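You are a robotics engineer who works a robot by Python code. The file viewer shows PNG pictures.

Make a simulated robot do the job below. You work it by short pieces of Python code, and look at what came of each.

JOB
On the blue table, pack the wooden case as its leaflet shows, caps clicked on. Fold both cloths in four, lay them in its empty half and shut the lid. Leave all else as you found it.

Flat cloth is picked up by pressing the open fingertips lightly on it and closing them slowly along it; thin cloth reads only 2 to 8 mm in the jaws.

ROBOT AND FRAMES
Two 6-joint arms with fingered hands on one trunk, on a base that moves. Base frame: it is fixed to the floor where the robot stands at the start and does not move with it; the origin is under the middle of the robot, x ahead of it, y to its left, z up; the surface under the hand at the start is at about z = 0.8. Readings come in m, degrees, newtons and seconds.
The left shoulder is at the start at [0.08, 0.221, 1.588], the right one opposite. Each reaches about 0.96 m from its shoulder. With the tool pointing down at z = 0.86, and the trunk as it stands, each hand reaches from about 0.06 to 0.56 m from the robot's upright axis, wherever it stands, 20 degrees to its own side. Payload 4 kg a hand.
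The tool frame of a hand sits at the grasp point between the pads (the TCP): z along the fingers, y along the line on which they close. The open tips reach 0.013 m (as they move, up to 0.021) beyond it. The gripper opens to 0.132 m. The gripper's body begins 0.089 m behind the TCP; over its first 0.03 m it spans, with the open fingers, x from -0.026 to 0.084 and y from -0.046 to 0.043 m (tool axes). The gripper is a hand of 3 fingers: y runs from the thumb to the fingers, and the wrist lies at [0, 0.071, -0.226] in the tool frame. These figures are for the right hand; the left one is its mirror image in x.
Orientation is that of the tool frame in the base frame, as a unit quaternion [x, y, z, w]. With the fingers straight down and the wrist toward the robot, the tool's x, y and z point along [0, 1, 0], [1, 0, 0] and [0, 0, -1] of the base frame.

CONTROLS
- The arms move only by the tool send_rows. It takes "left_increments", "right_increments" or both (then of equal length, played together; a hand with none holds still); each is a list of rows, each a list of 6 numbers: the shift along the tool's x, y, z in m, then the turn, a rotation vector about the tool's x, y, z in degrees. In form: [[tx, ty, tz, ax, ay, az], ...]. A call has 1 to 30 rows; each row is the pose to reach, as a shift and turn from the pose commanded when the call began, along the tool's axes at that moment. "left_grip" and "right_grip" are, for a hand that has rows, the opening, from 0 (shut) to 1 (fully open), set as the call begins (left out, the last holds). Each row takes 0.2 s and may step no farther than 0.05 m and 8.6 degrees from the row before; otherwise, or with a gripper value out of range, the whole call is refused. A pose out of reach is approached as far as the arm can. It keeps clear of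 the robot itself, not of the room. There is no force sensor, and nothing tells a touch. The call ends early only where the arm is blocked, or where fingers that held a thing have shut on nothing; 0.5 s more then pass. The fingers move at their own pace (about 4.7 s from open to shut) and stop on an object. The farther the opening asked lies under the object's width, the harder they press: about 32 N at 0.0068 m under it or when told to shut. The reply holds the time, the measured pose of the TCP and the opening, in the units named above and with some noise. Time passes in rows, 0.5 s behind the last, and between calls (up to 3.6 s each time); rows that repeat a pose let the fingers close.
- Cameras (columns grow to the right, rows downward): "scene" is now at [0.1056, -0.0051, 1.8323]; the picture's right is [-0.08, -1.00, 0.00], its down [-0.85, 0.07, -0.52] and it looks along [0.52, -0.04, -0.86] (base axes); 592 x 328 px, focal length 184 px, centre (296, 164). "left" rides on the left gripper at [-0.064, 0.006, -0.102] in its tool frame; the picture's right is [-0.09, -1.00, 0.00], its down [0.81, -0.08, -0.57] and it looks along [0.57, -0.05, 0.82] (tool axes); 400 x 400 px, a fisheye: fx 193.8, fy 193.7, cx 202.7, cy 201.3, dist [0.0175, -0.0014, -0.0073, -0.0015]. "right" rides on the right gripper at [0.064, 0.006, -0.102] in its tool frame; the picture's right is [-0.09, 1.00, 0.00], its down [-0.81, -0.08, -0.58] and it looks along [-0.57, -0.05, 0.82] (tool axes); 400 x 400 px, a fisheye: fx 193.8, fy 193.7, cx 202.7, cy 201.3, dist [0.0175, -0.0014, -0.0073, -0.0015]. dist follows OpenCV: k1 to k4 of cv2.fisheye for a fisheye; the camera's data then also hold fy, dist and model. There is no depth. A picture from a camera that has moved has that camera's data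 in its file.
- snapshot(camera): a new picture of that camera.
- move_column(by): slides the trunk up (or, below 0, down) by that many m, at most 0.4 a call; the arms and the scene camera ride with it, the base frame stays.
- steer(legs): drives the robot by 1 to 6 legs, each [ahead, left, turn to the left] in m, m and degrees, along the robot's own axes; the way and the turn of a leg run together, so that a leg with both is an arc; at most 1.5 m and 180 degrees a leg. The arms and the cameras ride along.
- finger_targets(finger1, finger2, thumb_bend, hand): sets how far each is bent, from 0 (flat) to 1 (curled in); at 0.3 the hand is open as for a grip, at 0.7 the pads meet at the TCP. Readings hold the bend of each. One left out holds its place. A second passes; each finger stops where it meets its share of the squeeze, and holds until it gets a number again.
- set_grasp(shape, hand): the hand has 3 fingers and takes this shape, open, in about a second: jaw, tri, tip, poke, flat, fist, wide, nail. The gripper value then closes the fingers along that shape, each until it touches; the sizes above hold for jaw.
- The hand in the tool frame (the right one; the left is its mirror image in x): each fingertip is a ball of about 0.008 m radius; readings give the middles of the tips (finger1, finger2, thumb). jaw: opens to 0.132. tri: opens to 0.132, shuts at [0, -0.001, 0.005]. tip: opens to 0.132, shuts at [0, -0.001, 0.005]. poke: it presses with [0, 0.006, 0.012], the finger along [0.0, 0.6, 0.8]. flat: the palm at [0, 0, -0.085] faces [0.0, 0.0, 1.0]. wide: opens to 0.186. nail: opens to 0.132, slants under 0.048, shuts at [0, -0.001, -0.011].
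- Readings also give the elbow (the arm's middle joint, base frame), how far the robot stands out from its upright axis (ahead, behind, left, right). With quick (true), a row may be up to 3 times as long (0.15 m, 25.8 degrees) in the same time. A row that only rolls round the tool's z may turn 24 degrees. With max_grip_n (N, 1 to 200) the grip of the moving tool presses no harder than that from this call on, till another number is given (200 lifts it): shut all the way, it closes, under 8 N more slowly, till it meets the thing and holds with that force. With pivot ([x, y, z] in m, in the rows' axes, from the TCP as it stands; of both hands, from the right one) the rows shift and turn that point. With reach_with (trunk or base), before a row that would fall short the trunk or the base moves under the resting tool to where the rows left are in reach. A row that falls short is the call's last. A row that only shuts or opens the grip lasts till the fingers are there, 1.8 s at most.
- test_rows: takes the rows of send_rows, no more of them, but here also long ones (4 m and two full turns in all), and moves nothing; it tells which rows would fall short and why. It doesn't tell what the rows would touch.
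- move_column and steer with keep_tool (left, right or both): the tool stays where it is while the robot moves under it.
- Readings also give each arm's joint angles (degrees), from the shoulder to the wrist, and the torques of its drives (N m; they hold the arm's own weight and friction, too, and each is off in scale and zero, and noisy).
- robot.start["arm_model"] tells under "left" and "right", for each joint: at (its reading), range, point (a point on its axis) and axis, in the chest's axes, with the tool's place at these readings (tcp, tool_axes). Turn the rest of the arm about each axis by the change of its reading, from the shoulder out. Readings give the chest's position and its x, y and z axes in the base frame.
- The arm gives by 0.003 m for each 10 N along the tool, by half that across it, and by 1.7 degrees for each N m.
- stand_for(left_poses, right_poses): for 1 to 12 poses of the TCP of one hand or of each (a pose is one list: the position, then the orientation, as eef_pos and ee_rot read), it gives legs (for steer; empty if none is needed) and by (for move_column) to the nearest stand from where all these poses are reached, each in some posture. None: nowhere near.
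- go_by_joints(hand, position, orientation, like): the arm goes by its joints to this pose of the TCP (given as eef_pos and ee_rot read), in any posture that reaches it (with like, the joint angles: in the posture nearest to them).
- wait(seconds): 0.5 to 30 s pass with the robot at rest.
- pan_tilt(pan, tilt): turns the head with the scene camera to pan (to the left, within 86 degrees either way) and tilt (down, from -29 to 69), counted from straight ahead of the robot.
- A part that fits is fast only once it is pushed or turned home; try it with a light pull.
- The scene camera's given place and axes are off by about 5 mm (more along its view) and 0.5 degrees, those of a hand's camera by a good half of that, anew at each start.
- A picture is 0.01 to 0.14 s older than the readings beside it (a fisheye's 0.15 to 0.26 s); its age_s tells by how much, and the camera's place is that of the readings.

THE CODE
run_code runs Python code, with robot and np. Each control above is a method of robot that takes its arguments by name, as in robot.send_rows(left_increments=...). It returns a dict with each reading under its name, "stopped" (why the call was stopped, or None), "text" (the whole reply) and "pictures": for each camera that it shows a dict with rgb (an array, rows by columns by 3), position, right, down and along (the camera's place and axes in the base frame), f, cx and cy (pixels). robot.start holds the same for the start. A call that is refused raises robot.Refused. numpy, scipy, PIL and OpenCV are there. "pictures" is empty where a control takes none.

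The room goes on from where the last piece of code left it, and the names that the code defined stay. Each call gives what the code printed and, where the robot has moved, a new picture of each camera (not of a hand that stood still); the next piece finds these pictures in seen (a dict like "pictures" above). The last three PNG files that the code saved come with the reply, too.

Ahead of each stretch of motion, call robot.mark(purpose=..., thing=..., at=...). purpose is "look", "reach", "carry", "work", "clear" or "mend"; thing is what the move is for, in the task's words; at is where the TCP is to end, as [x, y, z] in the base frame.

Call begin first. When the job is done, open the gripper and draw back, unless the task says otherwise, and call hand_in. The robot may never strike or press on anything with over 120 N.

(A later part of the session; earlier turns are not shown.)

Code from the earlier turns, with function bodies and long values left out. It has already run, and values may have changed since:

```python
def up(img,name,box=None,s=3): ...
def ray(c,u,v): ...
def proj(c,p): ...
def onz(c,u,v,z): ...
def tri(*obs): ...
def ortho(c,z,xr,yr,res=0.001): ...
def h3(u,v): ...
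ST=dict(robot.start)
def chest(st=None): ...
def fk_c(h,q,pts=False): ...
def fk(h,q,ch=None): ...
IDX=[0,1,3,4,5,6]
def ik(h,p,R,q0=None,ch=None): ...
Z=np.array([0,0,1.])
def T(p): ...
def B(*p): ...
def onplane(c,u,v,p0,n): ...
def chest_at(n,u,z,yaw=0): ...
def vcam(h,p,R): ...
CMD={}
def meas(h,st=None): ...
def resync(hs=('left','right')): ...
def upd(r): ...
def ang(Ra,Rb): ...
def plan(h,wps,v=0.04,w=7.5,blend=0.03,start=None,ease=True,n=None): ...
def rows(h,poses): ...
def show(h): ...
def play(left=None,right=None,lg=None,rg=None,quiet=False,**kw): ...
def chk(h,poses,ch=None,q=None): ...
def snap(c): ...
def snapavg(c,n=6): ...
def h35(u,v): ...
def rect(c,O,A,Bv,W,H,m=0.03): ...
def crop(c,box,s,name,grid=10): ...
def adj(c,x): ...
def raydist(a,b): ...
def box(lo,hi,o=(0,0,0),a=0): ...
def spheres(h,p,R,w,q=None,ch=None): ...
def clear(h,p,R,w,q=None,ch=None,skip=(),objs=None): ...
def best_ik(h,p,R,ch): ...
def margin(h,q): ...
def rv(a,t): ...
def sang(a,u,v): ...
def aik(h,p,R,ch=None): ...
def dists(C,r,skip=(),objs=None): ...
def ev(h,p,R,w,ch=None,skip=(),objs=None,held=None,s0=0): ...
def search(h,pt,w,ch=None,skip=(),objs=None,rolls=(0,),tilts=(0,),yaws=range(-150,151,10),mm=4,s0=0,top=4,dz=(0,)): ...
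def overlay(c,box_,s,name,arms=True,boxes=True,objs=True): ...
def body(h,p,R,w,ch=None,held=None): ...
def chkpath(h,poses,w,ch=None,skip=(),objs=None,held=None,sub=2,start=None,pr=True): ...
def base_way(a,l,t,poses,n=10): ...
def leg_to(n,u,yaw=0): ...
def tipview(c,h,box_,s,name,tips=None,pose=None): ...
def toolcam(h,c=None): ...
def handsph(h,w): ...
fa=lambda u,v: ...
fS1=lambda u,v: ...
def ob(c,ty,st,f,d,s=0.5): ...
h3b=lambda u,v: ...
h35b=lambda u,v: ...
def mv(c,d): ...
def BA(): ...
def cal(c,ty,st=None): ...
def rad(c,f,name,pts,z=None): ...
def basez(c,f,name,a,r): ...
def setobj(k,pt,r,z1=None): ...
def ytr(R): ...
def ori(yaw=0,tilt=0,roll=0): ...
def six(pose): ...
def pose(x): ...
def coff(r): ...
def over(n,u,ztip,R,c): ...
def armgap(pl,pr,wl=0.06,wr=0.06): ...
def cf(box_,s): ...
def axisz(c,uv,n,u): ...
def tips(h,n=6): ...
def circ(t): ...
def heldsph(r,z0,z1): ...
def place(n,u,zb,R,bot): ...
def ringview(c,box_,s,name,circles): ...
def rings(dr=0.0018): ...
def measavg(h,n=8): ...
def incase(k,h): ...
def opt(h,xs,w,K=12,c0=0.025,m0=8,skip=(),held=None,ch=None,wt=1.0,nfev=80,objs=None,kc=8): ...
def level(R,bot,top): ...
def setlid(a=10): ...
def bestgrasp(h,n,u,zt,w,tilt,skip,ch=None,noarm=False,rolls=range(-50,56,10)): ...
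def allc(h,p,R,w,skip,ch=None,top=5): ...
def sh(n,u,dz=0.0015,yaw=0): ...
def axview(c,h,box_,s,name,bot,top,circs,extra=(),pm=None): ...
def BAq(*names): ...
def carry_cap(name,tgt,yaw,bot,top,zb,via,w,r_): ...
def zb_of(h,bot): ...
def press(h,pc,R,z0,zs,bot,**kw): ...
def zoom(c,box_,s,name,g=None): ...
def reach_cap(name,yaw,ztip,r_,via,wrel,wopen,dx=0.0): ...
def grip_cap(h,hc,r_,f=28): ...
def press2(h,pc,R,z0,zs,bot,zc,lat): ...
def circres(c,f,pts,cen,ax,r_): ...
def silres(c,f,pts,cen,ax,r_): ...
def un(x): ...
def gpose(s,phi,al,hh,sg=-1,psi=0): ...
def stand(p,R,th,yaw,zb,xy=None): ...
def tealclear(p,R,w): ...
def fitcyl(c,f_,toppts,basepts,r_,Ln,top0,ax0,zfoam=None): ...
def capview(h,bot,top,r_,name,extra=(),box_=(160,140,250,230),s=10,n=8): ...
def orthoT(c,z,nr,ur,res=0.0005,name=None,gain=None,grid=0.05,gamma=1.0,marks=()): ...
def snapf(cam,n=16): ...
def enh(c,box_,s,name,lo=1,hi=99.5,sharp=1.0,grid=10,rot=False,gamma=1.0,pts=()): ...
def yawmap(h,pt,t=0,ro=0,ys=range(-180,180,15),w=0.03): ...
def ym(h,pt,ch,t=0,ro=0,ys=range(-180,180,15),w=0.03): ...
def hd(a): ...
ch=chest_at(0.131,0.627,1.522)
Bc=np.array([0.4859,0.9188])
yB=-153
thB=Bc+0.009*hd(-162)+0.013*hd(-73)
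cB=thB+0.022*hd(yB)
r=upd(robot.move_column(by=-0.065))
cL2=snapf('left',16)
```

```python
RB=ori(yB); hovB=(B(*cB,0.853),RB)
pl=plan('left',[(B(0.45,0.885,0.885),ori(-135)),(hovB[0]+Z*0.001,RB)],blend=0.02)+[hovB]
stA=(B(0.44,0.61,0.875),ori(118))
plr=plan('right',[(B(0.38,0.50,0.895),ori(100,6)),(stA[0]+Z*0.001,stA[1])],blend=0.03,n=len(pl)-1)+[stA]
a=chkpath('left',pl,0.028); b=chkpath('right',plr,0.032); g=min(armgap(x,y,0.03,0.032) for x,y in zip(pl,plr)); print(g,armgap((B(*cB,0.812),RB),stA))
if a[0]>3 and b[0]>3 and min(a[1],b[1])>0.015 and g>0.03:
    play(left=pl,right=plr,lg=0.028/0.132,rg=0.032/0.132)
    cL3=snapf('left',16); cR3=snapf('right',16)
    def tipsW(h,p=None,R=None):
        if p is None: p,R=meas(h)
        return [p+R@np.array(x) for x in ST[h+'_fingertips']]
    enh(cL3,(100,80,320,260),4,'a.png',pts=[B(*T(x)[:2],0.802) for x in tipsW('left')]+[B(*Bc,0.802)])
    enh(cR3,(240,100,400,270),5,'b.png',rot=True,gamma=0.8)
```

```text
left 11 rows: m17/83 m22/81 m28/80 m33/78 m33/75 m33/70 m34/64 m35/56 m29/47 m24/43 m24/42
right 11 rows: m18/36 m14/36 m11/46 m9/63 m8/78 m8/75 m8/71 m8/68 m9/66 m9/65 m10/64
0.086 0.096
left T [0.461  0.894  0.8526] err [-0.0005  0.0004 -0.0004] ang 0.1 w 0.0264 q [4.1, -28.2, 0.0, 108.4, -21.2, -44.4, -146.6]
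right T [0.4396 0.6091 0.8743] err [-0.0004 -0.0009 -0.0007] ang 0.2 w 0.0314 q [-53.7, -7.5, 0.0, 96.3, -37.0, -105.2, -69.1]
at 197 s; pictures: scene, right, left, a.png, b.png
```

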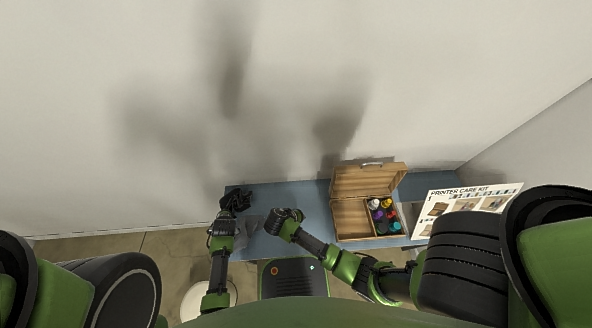

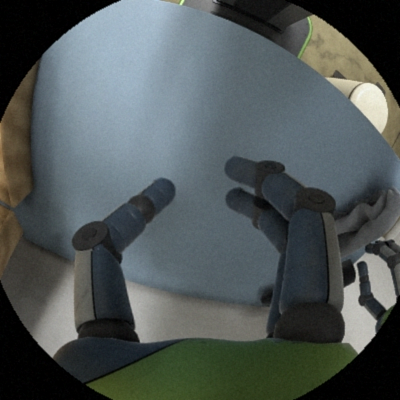

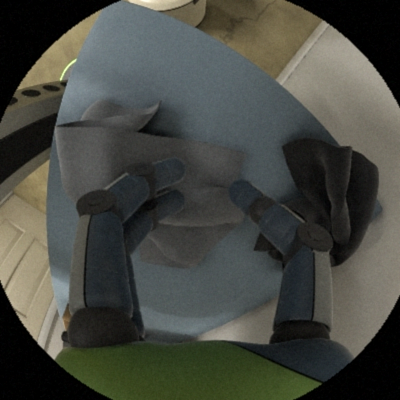

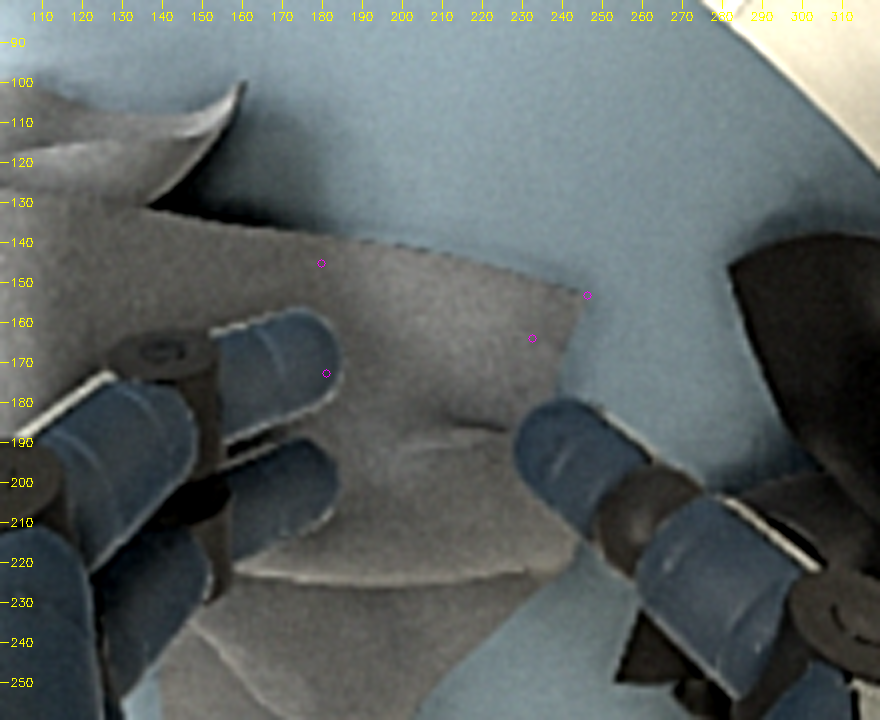

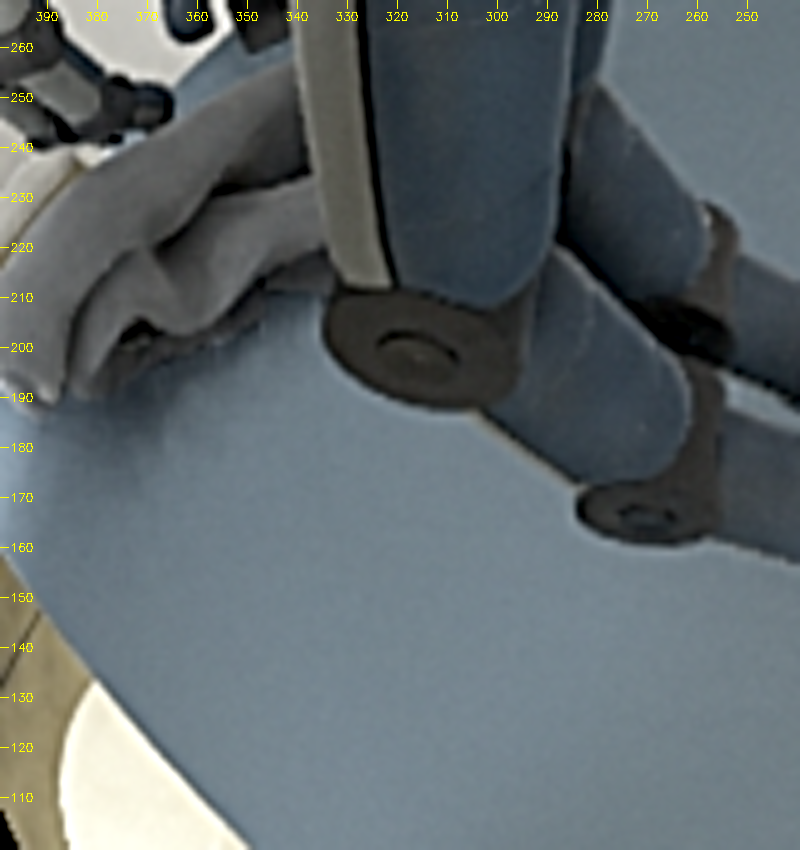

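```python
pgB=B(*cB,0.8125)
pl=[(pgB+Z*d,RB) for d in (0.03,0.017,0.008,0.003,0.0)]
play(left=pl); print(ST['left_fingertips'],ST['left_joint torques'])
cL4=snapf('left',8); enh(cL4,(100,80,320,260),4,'a.png')
```

```text
left T [0.4611 0.8939 0.815 ] err [-0.0005  0.0003  0.0025] ang 0.2 w 0.0281 q [4.1, -26.3, 0.0, 100.6, -23.7, -38.9, -143.3]
[[-0.0123, 0.0218, 0.0052], [0.012, 0.022, 0.0052], [0.0001, -0.0212, 0.004]] [-0.39, -2.17, 0.12, 7.38, -0.42, 0.19, 0.1]
at 199 s; pictures: scene, left, a.png
```

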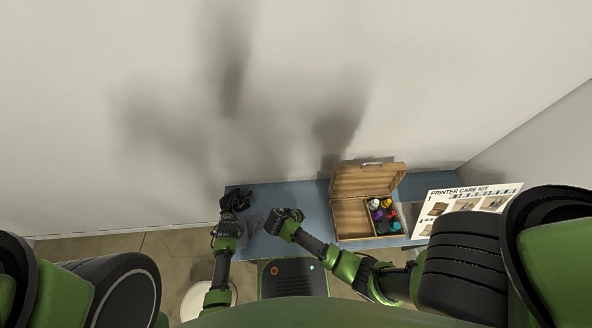

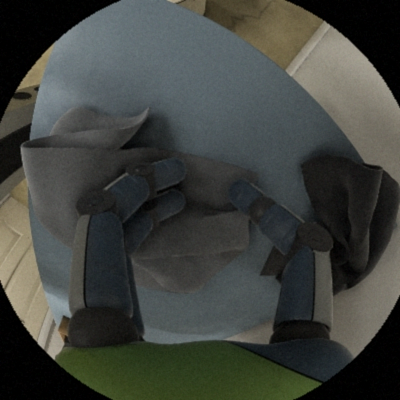

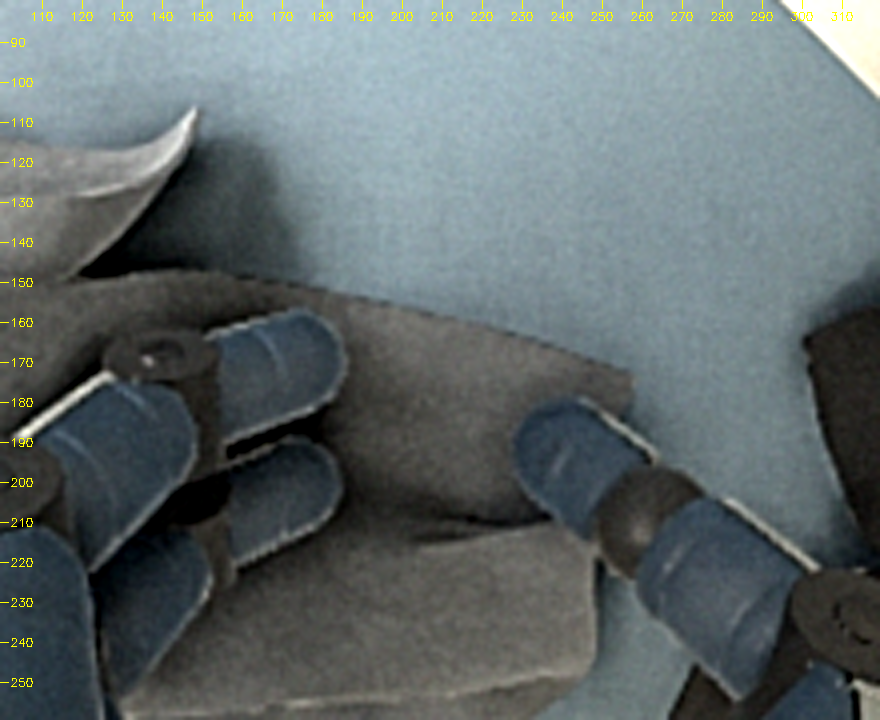

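```python
robot.mark(purpose='work',thing='light grey cloth, left corner',at=[float(x) for x in pgB])
play(left=[(pgB+Z*0.0005,RB)]*5,lg=0.0,max_grip_n=20); print(ST['left_fingertips'],ST['left_bend'])
cL4=snapf('left',8); enh(cL4,(120,110,290,260),6,'a.png')
```

```text
left T [0.4619 0.8937 0.8151] err [0.0004 0.0001 0.0021] ang 0.3 w 0.0 q [4.0, -26.3, 0.0, 100.6, -23.9, -38.8, -143.0]
[[-0.0118, 0.0014, 0.0036], [0.0119, 0.0051, 0.0053], [-0.0001, -0.0068, 0.0038]] [0.72, 0.71, 0.71]
at 202 s; pictures: scene, left, a.png
```

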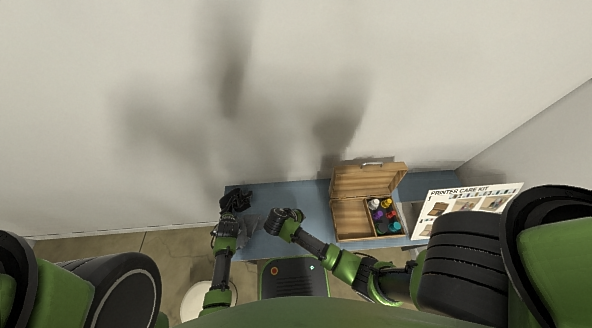

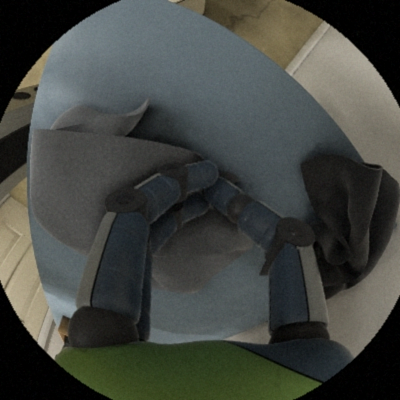

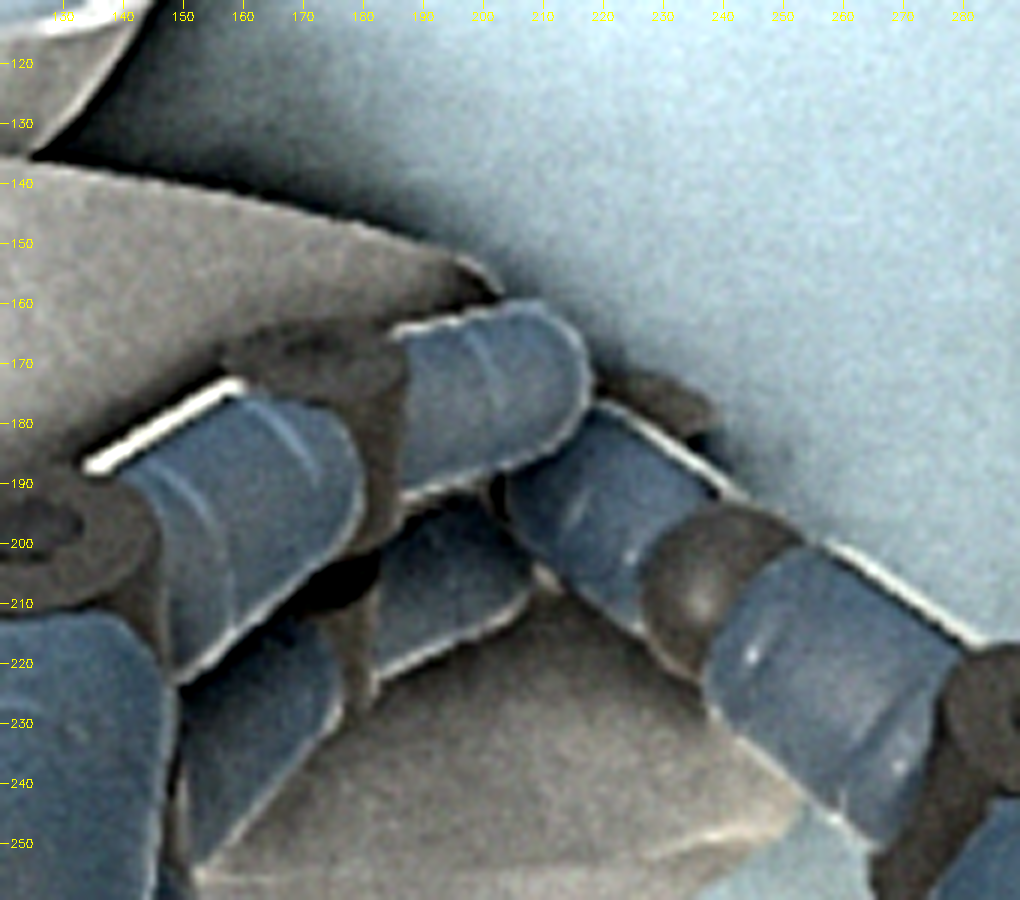

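```python
robot.mark(purpose='carry',thing='light grey cloth, left corner',at=[float(x) for x in pgB+Z*0.04])
play(left=[(pgB+Z*d+B(0,0.3*d,0),RB) for d in (0.006,0.014,0.026,0.038,0.04)]); print(ST['left_fingertips'],ST['left_bend'])
cL4=snapf('left',8); enh(cL4,(100,90,300,270),5,'a.png')
cR4=snapf('right',8); enh(cR4,(300,170,400,320),7,'b.png',rot=True)
```

```text
left T [0.4607 0.9057 0.8518] err [-0.0008  0.0001 -0.0007] ang 0.1 w 0.0 q [7.6, -28.1, 0.0, 108.2, -18.4, -43.2, -151.3]
[[-0.0117, 0.0007, 0.0034], [0.0119, 0.0051, 0.0053], [-0.0007, -0.007, 0.0028]] [0.73, 0.71, 0.71]
at 203 s; pictures: scene, left, a.png, b.png
```

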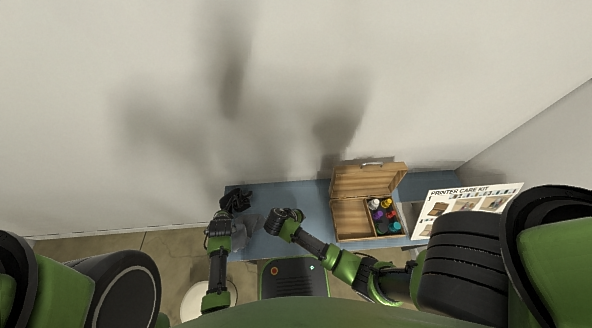

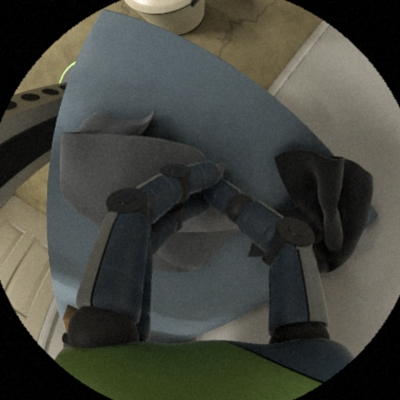

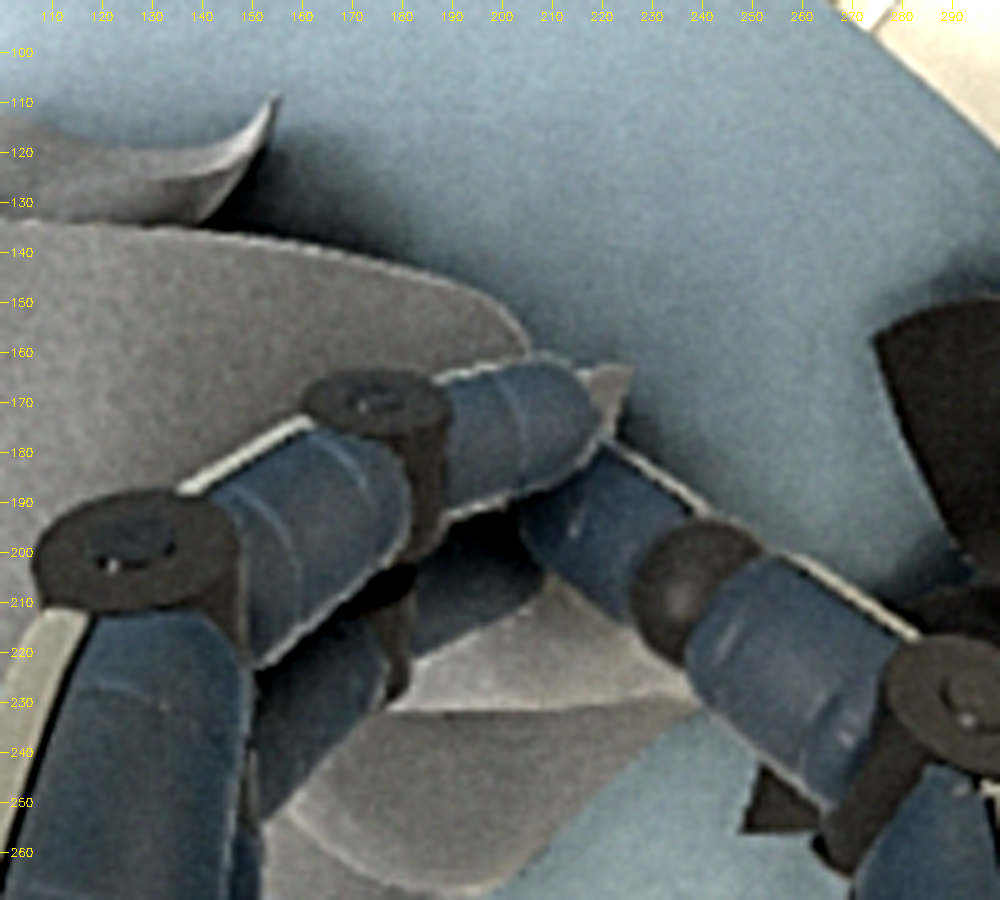

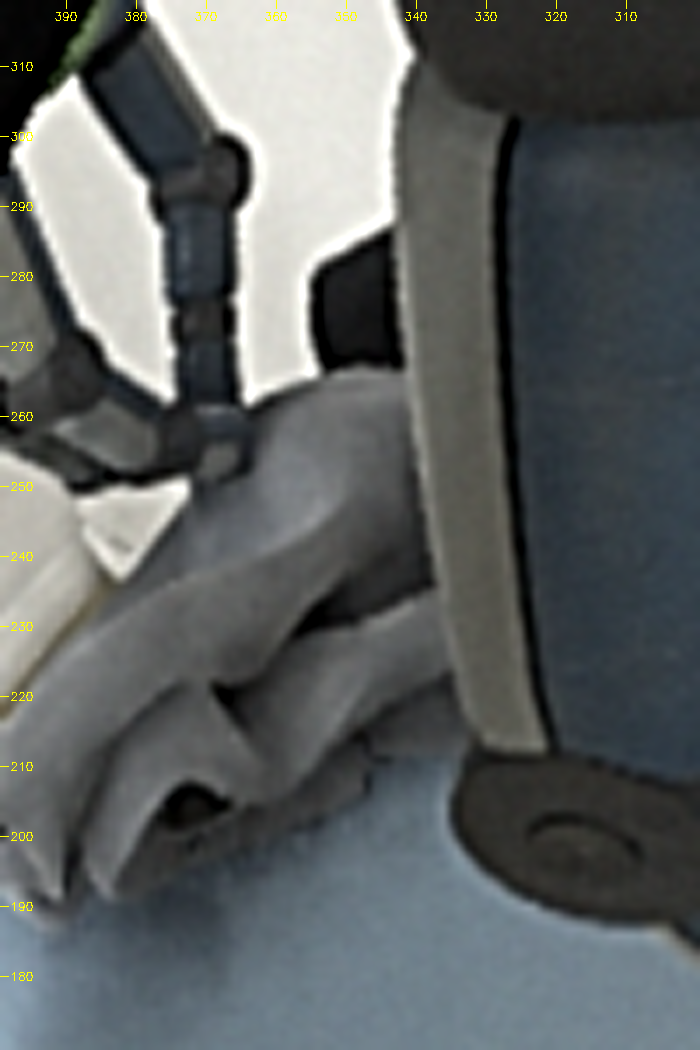

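```python
Ac=np.array([0.4645,0.735]); yA=102; wA=0.034
thA=Ac+0.009*hd(109)+0.013*hd(25); cA=thA+(wA/2+0.008)*hd(yA); print(thA,cA)
RA=ori(yA); pgA=B(*cA,0.8125)
print(ev('right',pgA,RA,wA,skip=('table',)),ev('right',pgA+Z*0.04,RA,wA))
for pt,y,t,ro in [((0.46,0.92,0.86),-150,10,15),((0.46,0.93,0.86),-150,10,25),((0.46,0.93,0.86),-140,20,20),((0.46,0.94,0.87),-140,25,10),((0.46,0.92,0.86),-135,25,20),((0.46,0.92,0.86),-135,30,10)]:
    ps=(B(*pt),ori(y,t,ro)); print(pt,y,t,ro,ev('left',*ps,0.0),armgap(ps,(pgA,RA),0.0,wA),armgap(ps,(pgA+Z*0.04,RA),0.0,wA),aik('left',*ps)[0].round(0))
```

```text
[0.4734 0.749 ] [0.4682 0.7735]
(16.0, 0.2038, 'wall', 38) (7.3, 0.0415, 'table', 0)
(0.46, 0.92, 0.86) -150 10 15 (-5.2, 0.0476, 'table', 7) 0.033 0.018 [  29.  -23.    0.  107.   13.  -53. -177.]
(0.46, 0.93, 0.86) -150 10 25 (2.1, 0.0459, 'table', 7) 0.068 0.064 [ 40. -22.   0. 104.  29. -56. 170.]
(0.46, 0.93, 0.86) -140 20 20 (2.8, 0.0468, 'table', 14) 0.064 0.053 [  35.  -19.    0.  103.   15.  -62. -169.]
(0.46, 0.94, 0.87) -140 25 10 (7.1, 0.0562, 'table', 14) 0.058 0.042 [  30.  -14.    0.  102.    5.  -72. -165.]
(0.46, 0.92, 0.86) -135 25 20 (10.7, 0.0464, 'table', 14) 0.062 0.051 [  34.  -18.    0.  102.   13.  -66. -161.]
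(0.46, 0.92, 0.86) -135 30 10 (14.6, 0.0457, 'table', 14) 0.047 0.033 [  28.  -13.    0.   99.    4.  -74. -157.]
at 203 s; pictures: none, as the robot has not moved
```

```python
eL=(B(0.46,0.925,0.86),ori(-130,25,18)); hovA=(pgA+Z*0.025,RA)
pl=plan('left',[eL]); plr=plan('right',[(B(0.462,0.745,0.852),ori(105)),(hovA[0]+Z*0.001,RA)],blend=0.03,n=len(pl)+1)+[hovA]
a=chkpath('left',pl,0.0); b=chkpath('right',plr,wA); g=min(armgap(x,y,0.0,wA) for x,y in zip(pl+[eL]*5,plr)); print(g)
if a[0]>3 and b[0]>3 and min(a[1],b[1])>0.015 and g>0.03:
    robot.mark(purpose='reach',thing='light grey cloth, right corner',at=[float(x) for x in pgA])
    play(left=pl,right=plr,rg=wA/0.132); print(ST['left_fingertips'])
    cL5=snapf('left',12); cR5=snapf('right',12)
    enh(cR5,(90,80,330,270),4,'a.png',pts=[B(*T(x)[:2],0.802) for x in tipsW('right')]+[B(*Ac,0.802)])
    enh(cL5,(20,40,340,320),3,'b.png',rot=True,gamma=0.8,grid=20)
```

```text
left 7 rows: m18/41 m16/42 m14/43 m14/44 m14/44 m15/45 m15/46
right 9 rows: m9/61 m7/57 m6/53 m6/48 m5/44 m6/38 m7/31 m9/27table m10/26table
0.052
left T [0.4608 0.9106 0.8541] err [ 0.0008 -0.0144 -0.0059] ang 30.0 w 0.0 q [15.1, -25.9, 0.0, 108.2, -8.6, -48.6, -155.5]
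right T [0.4497 0.6733 0.8631] err [-0.0185 -0.1002  0.0256] ang 10.1 w 0.0337 q [-57.6, 2.6, 0.0, 83.6, -33.7, -108.7, -59.2]
[[-0.0117, 0.0007, 0.0034], [0.0119, 0.0051, 0.0053], [-0.0007, -0.007, 0.0028]]
at 204 s; pictures: scene, right, left, a.png, b.png
```

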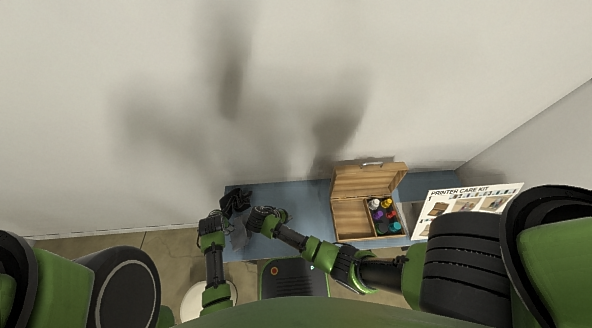

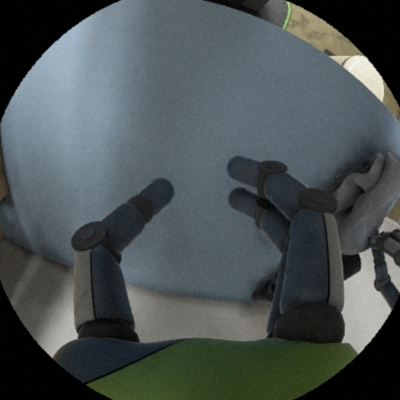

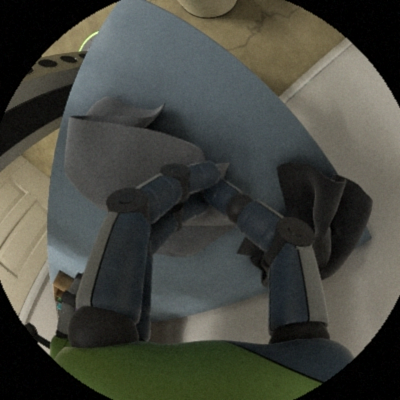

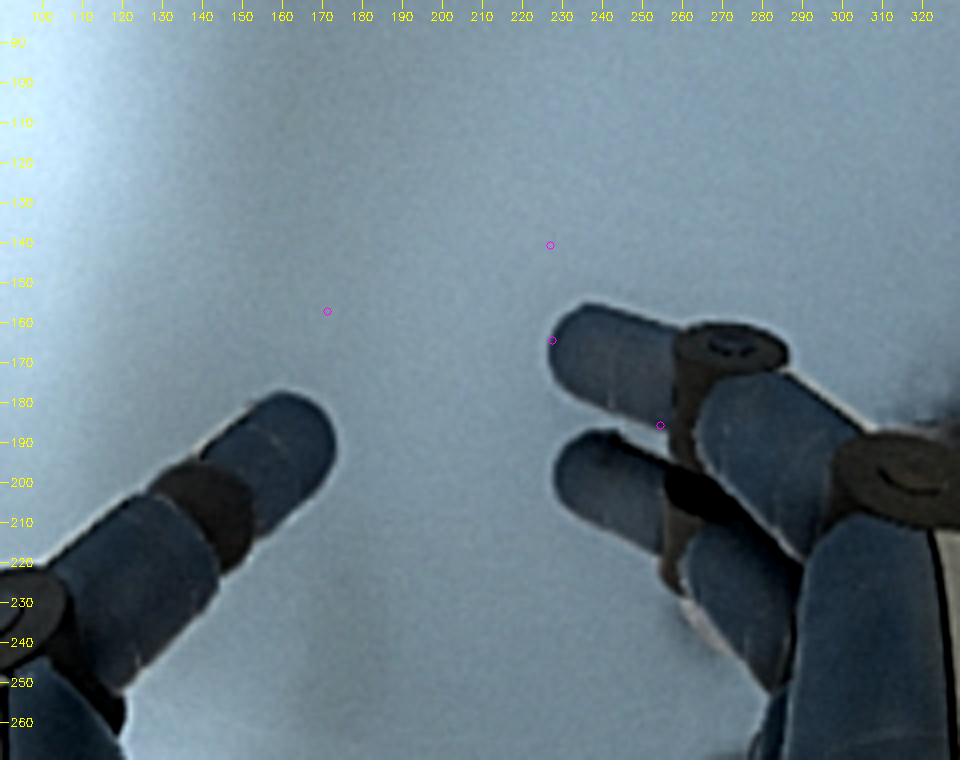

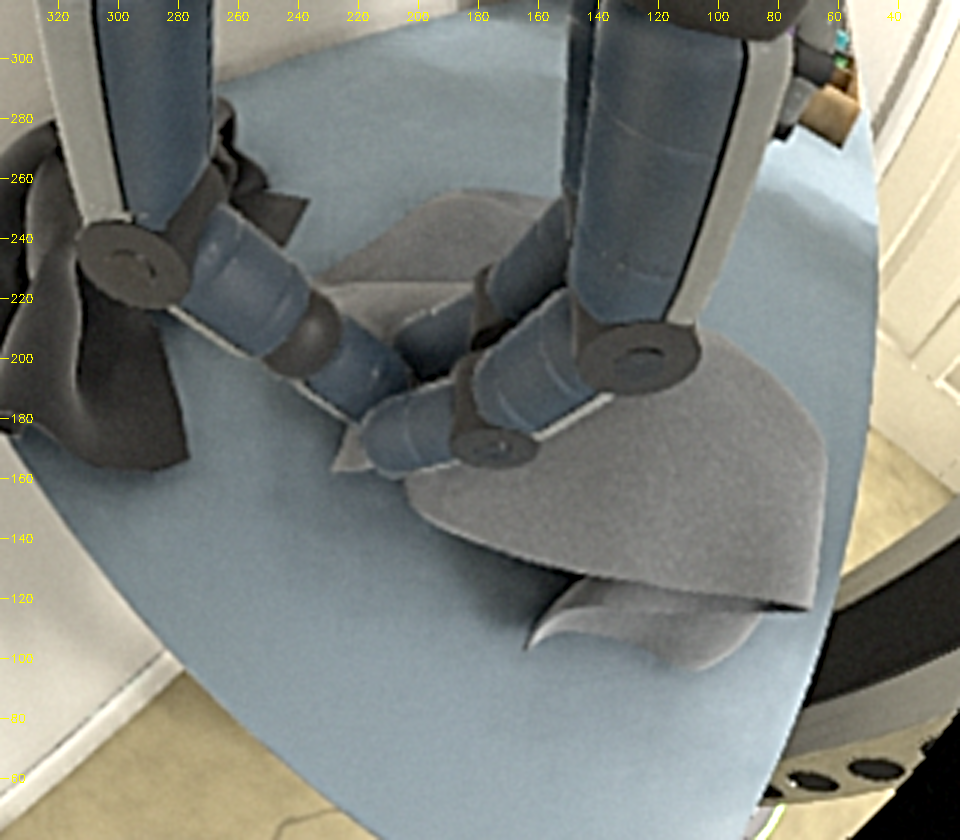

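```python
print(ST['text'][:1500] if 'text' in ST else None)
print([ (k,v) for k,v in ST.items() if k not in('pictures','text','arm_model') and ('row' in k or 'taken' in k or 'allow' in k)])
resync()
t=robot.test_rows(right_increments=rows('right',plr[3:]),left_increments=rows('left',pl[3:]+[eL]*2)); print(t['text'])
```

```text
t: 0.0
left_eef_pos: [0.7285, 0.2209, 1.0566]
left_ee_rot: [0.686, 0.685, 0.174, 0.175]
left_width: 0.132
left_shape: jaw
left_bend: [0.3, 0.3, 0.3]
left_fingertips: [[-0.0129, 0.0736, 0.0051], [0.0121, 0.0746, 0.0051], [-0.0005, -0.0752, 0.004]]
left_joint angles: [0.0, 36.8, 0.0, 56.4, 0.0, -104.4, -0.1]
left_joint torques: [0.0, 19.42, -0.06, 9.3, -0.38, -0.07, 0.1]
left_elbow: [0.335, 0.221, 1.31]
right_eef_pos: [0.5895, -0.0902, 1.0524]
right_ee_rot: [0.685, 0.686, 0.212, 0.126]
right_width: 0.132
right_shape: jaw
right_bend: [0.3, 0.3, 0.3]
right_fingertips: [[0.0119, 0.0743, 0.0049], [-0.012, 0.0741, 0.0051], [0.0002, -0.075, 0.0038]]
right_joint angles: [-12.3, 15.1, 0.0, 89.6, 9.7, -115.1, 13.2]
right_joint torques: [0.35, 14.49, 0.39, 8.67, 0.04, 0.01, 0.06]
right_elbow: [0.211, -0.192, 1.235]
trunk travel left (down, up): [-0.84, 0.0]
robot x, y, heading: [0.0011, -0.0024, 0.1]
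stands out: [0.81, 0.29, 0.29, 0.31]
chest position: [0.0051, 0.0004, 1.5873]
chest axes: [[1.0, 0.0, -0.0032], [0.0, 1.0, -0.0002], [0.0032, 0.0002, 1.0]]
head pan, tilt: [-4.5, 58.6]
[("right joints allow a turn about the tool's z of", [10.0, -110.0]), ('stopped in row 13 (right hand)', 'the arm was blocked; the commanded pose is now the measured one'), ('taken', ''), ("left joints allow a turn about the tool's z of", [0.0, -110.0])]
left hand would fall short: row 1, 2, 3, 4 (row 1: the arm would meet the robot's body; short by 0.008 m and 14.0 degrees; another posture of the arm reaches the last pose; with reach_with the robot looks for a place from which the rows are in reach)
left fingertips at the last pose, as now bent (base frame): [[0.752, 0.706, 0.854], [0.763, 0.685, 0.861], [0.766, 0.7, 0.855]]
right fingertips at the last pose, as now bent (base frame): [[0.707, 0.581, 0.833], [0.731, 0.577, 0.833], [0.711, 0.528, 0.834]]
at 204 s; pictures: scene
```

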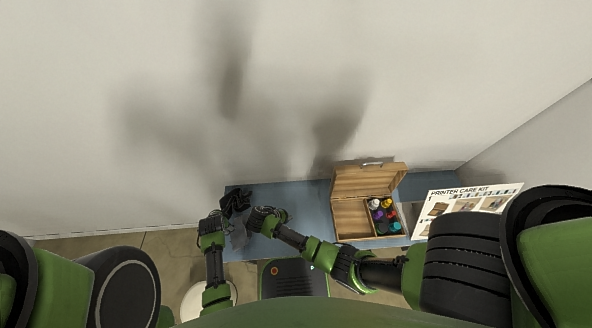

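```python
def test(left=None,right=None,pr=True):
    d={h:list(x) for h,x in(('left',left),('right',right)) if x}; n=max(len(x) for x in d.values()); ok=True
    for h in d: d[h]+= [d[h][-1]]*(n-len(d[h]))
    if n>30:
        ix=np.linspace(0,n-1,30).round().astype(int); d={h:[d[h][i] for i in ix] for h in d}
    t=robot.test_rows(**{h+'_increments':rows(h,d[h]) for h in d})['text']
    bad=[l for l in t.split('\n') if 'short' in l]
    if bad and pr: print('TEST:',bad)
    return not bad
_play0=play
def play(left=None,right=None,lg=None,rg=None,quiet=False,force=False,**kw):
    global LAST
    if not force and not test(left,right): print('NOT MOVED'); return None
    r=_play0(left,right,lg,rg,quiet,**kw); LAST=r
    for h,x in(('left',left),('right',right)):
        if x and (np.linalg.norm(meas(h)[0]-CMD[h][0])>0.025 or ang(meas(h)[1],CMD[h][1])>6): print('FELL SHORT',h,[l for l in r['text'].split('\n') if 'row' in l]); resync([h])
    return r
print(robot.test_rows(left_increments=rows('left',[CMD['left']]))['text'])
for pt,y,t,ro in [((0.47,0.92,0.86),-135,30,5),((0.47,0.92,0.86),-135,35,0),((0.48,0.925,0.865),-135,35,5),((0.48,0.93,0.87),-135,30,5),((0.48,0.93,0.87),-130,40,0),((0.49,0.93,0.875),-135,30,10)]:
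    ps=(B(*pt),ori(y,t,ro)); pl=plan('left',[ps]); print(pt,y,t,ro,ev('left',*ps,0.0),armgap(ps,(pgA,RA),0.0,wA),armgap(ps,(pgA+Z*0.025,RA),0.0,wA),aik('left',*ps)[0].round(0),test(left=pl,pr=False))
```

```text
every row is in reach
left fingertips at the last pose, as now bent (base frame): [[0.752, 0.696, 0.849], [0.754, 0.672, 0.851], [0.763, 0.686, 0.851]]
(0.47, 0.92, 0.86) -135 30 5 (16.8, 0.0457, 'table', 14) 0.038 0.026 [  23.  -10.    0.   97.   -0.  -76. -155.] False
(0.47, 0.92, 0.86) -135 35 0 (15.9, 0.0453, 'table', 14) 0.034 0.022 [  21.   -6.    0.   92.   -2.  -82. -156.] True
(0.48, 0.925, 0.865) -135 35 5 (15.3, 0.0503, 'table', 14) 0.045 0.033 [  25.   -6.    0.   93.    2.  -81. -157.] False
(0.48, 0.93, 0.87) -135 30 5 (15.8, 0.0557, 'table', 14) 0.047 0.034 [  24.   -9.    0.   97.   -0.  -78. -156.] False
(0.48, 0.93, 0.87) -130 40 0 (17.4, 0.055, 'table', 14) 0.046 0.034 [  25.   -2.    0.   89.   -0.  -87. -155.] True
(0.49, 0.93, 0.875) -135 30 10 (15.8, 0.0607, 'table', 14) 0.056 0.043 [  27.   -9.    0.   98.    4.  -77. -156.] False
at 204 s; pictures: scene
```

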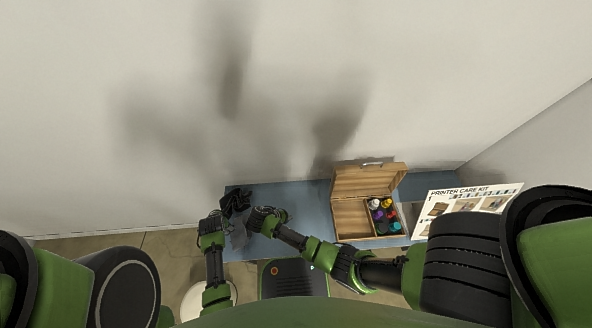

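```python
eL=(B(0.48,0.93,0.868),ori(-130,40,0))
pl=plan('left',[eL]); plr=plan('right',[(B(0.462,0.745,0.850),ori(105)),(hovA[0]+Z*0.001,RA)],blend=0.03,n=len(pl))+[hovA]
a=chkpath('left',pl,0.0); b=chkpath('right',plr,wA); g=min(armgap(x,y,0.0,wA) for x,y in zip(pl+[eL]*5,plr)); print(g)
if a[0]>3 and b[0]>3 and min(a[1],b[1])>0.015 and g>0.025:
    play(left=pl,right=plr); print(ST['left_fingertips'])
    cL5=snapf('left',12); cR5=snapf('right',12)
    enh(cR5,(90,80,330,270),4,'a.png',pts=[B(*T(x)[:2],0.802) for x in tipsW('right')]+[B(*Ac,0.802)])
    enh(cL5,(20,40,340,320),3,'b.png',rot=True,gamma=0.8,grid=20)
```

```text
left 7 rows: m15/42 m15/44 m15/45 m15/47 m16/49 m16/51 m17/52
right 8 rows: m6/50 m6/47 m6/43 m6/40 m7/35 m8/29table m9/27table m10/26table
0.034
left T [0.4799 0.9305 0.8683] err [-0.0001  0.0005  0.0003] ang 0.3 w 0.0 q [25.0, -3.0, 0.0, 89.6, 0.1, -86.3, -155.0]
right T [0.4687 0.7739 0.8375] err [0.0005 0.0004 0.    ] ang 0.2 w 0.0337 q [-61.0, 22.6, 0.0, 52.1, -25.9, -105.5, -41.0]
[[-0.0117, 0.0007, 0.0034], [0.0119, 0.0051, 0.0053], [-0.0007, -0.007, 0.0028]]
at 207 s; pictures: scene, right, left, a.png, b.png
```

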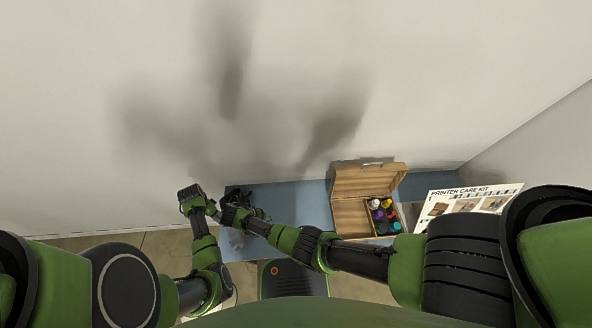

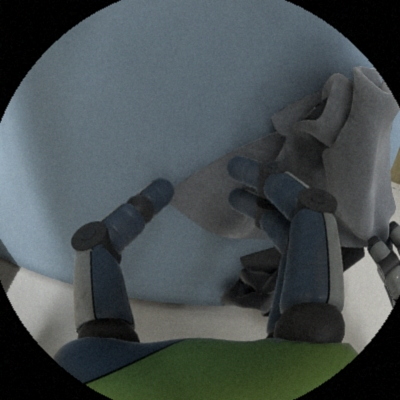

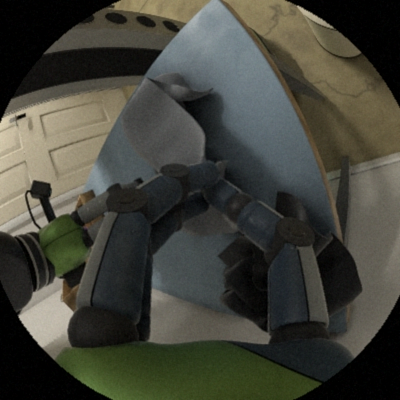

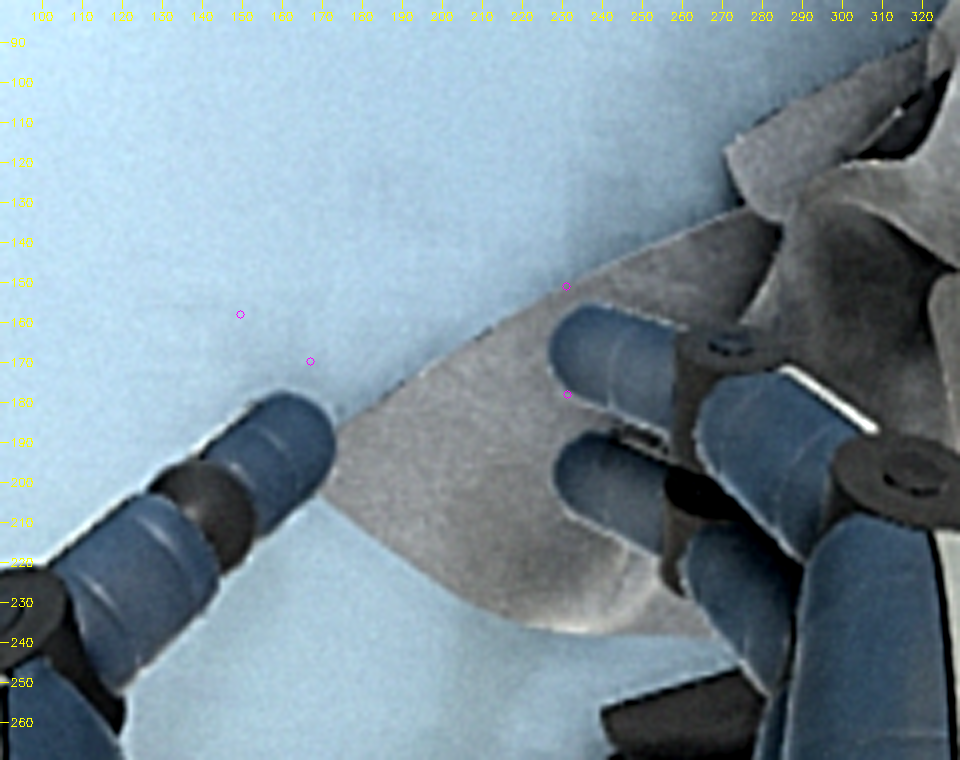

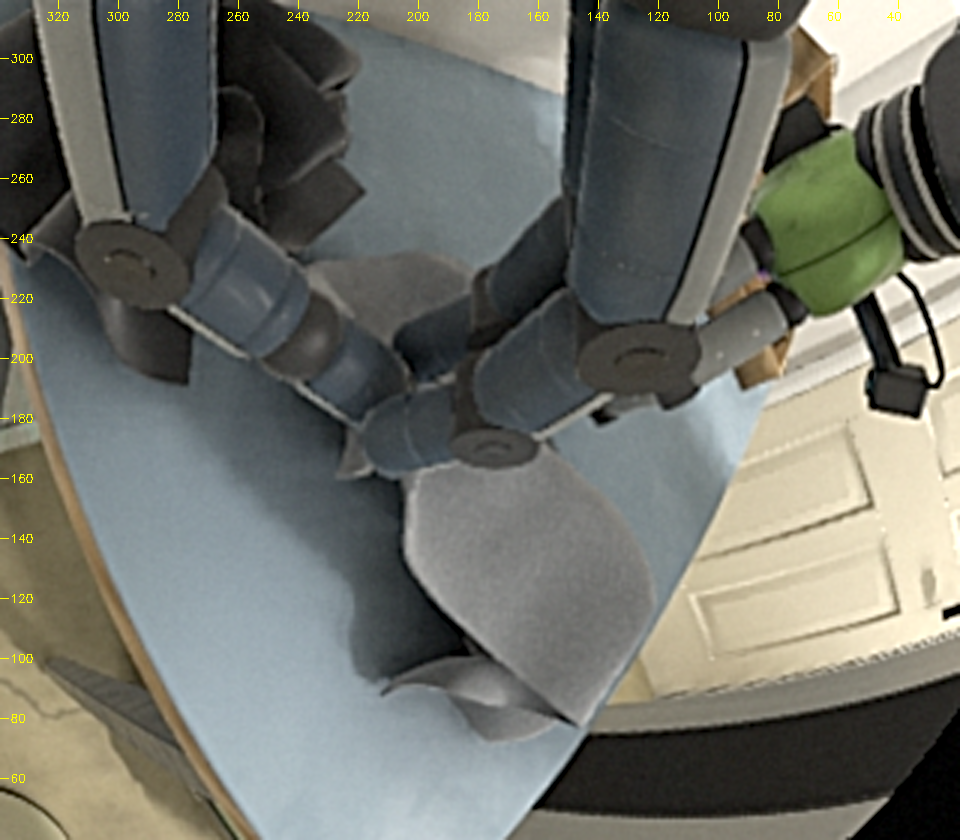

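```python
def corner(c,e1,e2,z=0.802):
    a=[T(onz(c,*p,z))[:2] for p in e1]; b=[T(onz(c,*p,z))[:2] for p in e2]; da=a[1]-a[0]; db=b[1]-b[0]
    s=np.linalg.solve(np.stack([da,-db],1),b[0]-a[0]); return a[0]+s[0]*da,np.degrees(np.arctan2(da[1],da[0])),np.degrees(np.arctan2(db[1],db[0]))
Ac,h1,h2=corner(cR5,[(170,204),(195,222.5)],[(175,185),(215,160)]); print(Ac,h1,h2)
yA=float(h2-9); thA=Ac+0.009*hd(h2)+0.013*hd(h1); cA=thA+(wA/2+0.008)*hd(yA); RA=ori(yA); pgA=B(*cA,0.8125); print(cA,yA)
print(ev('right',pgA,RA,wA,skip=('table',)),armgap(CMD['left'],(pgA,RA),0,wA))
plr=plan('right',[(pgA+Z*0.012,RA)],ease=False)+[(pgA+Z*d,RA) for d in (0.005,0.0015,0)]
print(chkpath('right',plr,wA,skip=('table',)),[armgap(CMD['left'],x,0,wA) for x in plr],test(right=plr))
```

```text
[0.4987 0.7422] 51.49799654215864 131.01207220317792
[0.4876 0.7804] 122.01207220317792
(24.5, 0.1831, 'wall', 21) 0.047
right 6 rows: m11/200 m15/191 m19/183 m22/183 m23/183 m24/183
(11.9, 0.1831) [0.036, 0.038, 0.041, 0.045, 0.047, 0.047] True
at 207 s; pictures: scene
```

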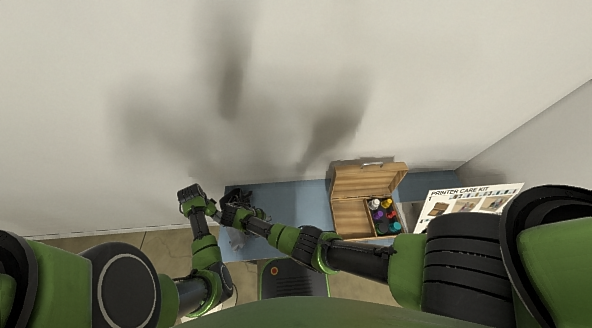

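```python
play(right=plr); cR5=snapf('right',8); enh(cR5,(110,100,310,270),5,'a.png')
gv=meas('right')[0][2]-pgA[2]; print(gv)
if gv>0.0008:
    robot.mark(purpose='work',thing='light grey cloth, right corner',at=[float(x) for x in pgA])
    play(right=[(pgA+Z*max(0,gv-0.002),RA)]*5,rg=0.0,max_grip_n=20); print(ST['right_fingertips'],ST['right_bend'])
    cR6=snapf('right',8); enh(cR6,(110,100,310,270),5,'b.png')
```

```text
right T [0.4885 0.7806 0.8152] err [0.0009 0.0002 0.0027] ang 0.2 w 0.0343 q [-61.1, 24.2, 0.0, 45.4, -34.2, -91.5, -55.0]
0.0027000000000000357
right T [0.4888 0.7815 0.8152] err [0.0012 0.0011 0.002 ] ang 0.1 w 0.0 q [-61.2, 24.1, 0.0, 45.6, -34.2, -91.5, -55.1]
[[0.0124, 0.0012, 0.0042], [-0.0116, 0.0014, 0.0045], [0.0008, -0.0112, 0.0026]] [0.73, 0.72, 0.68]
at 212 s; pictures: scene, right, a.png, b.png
```

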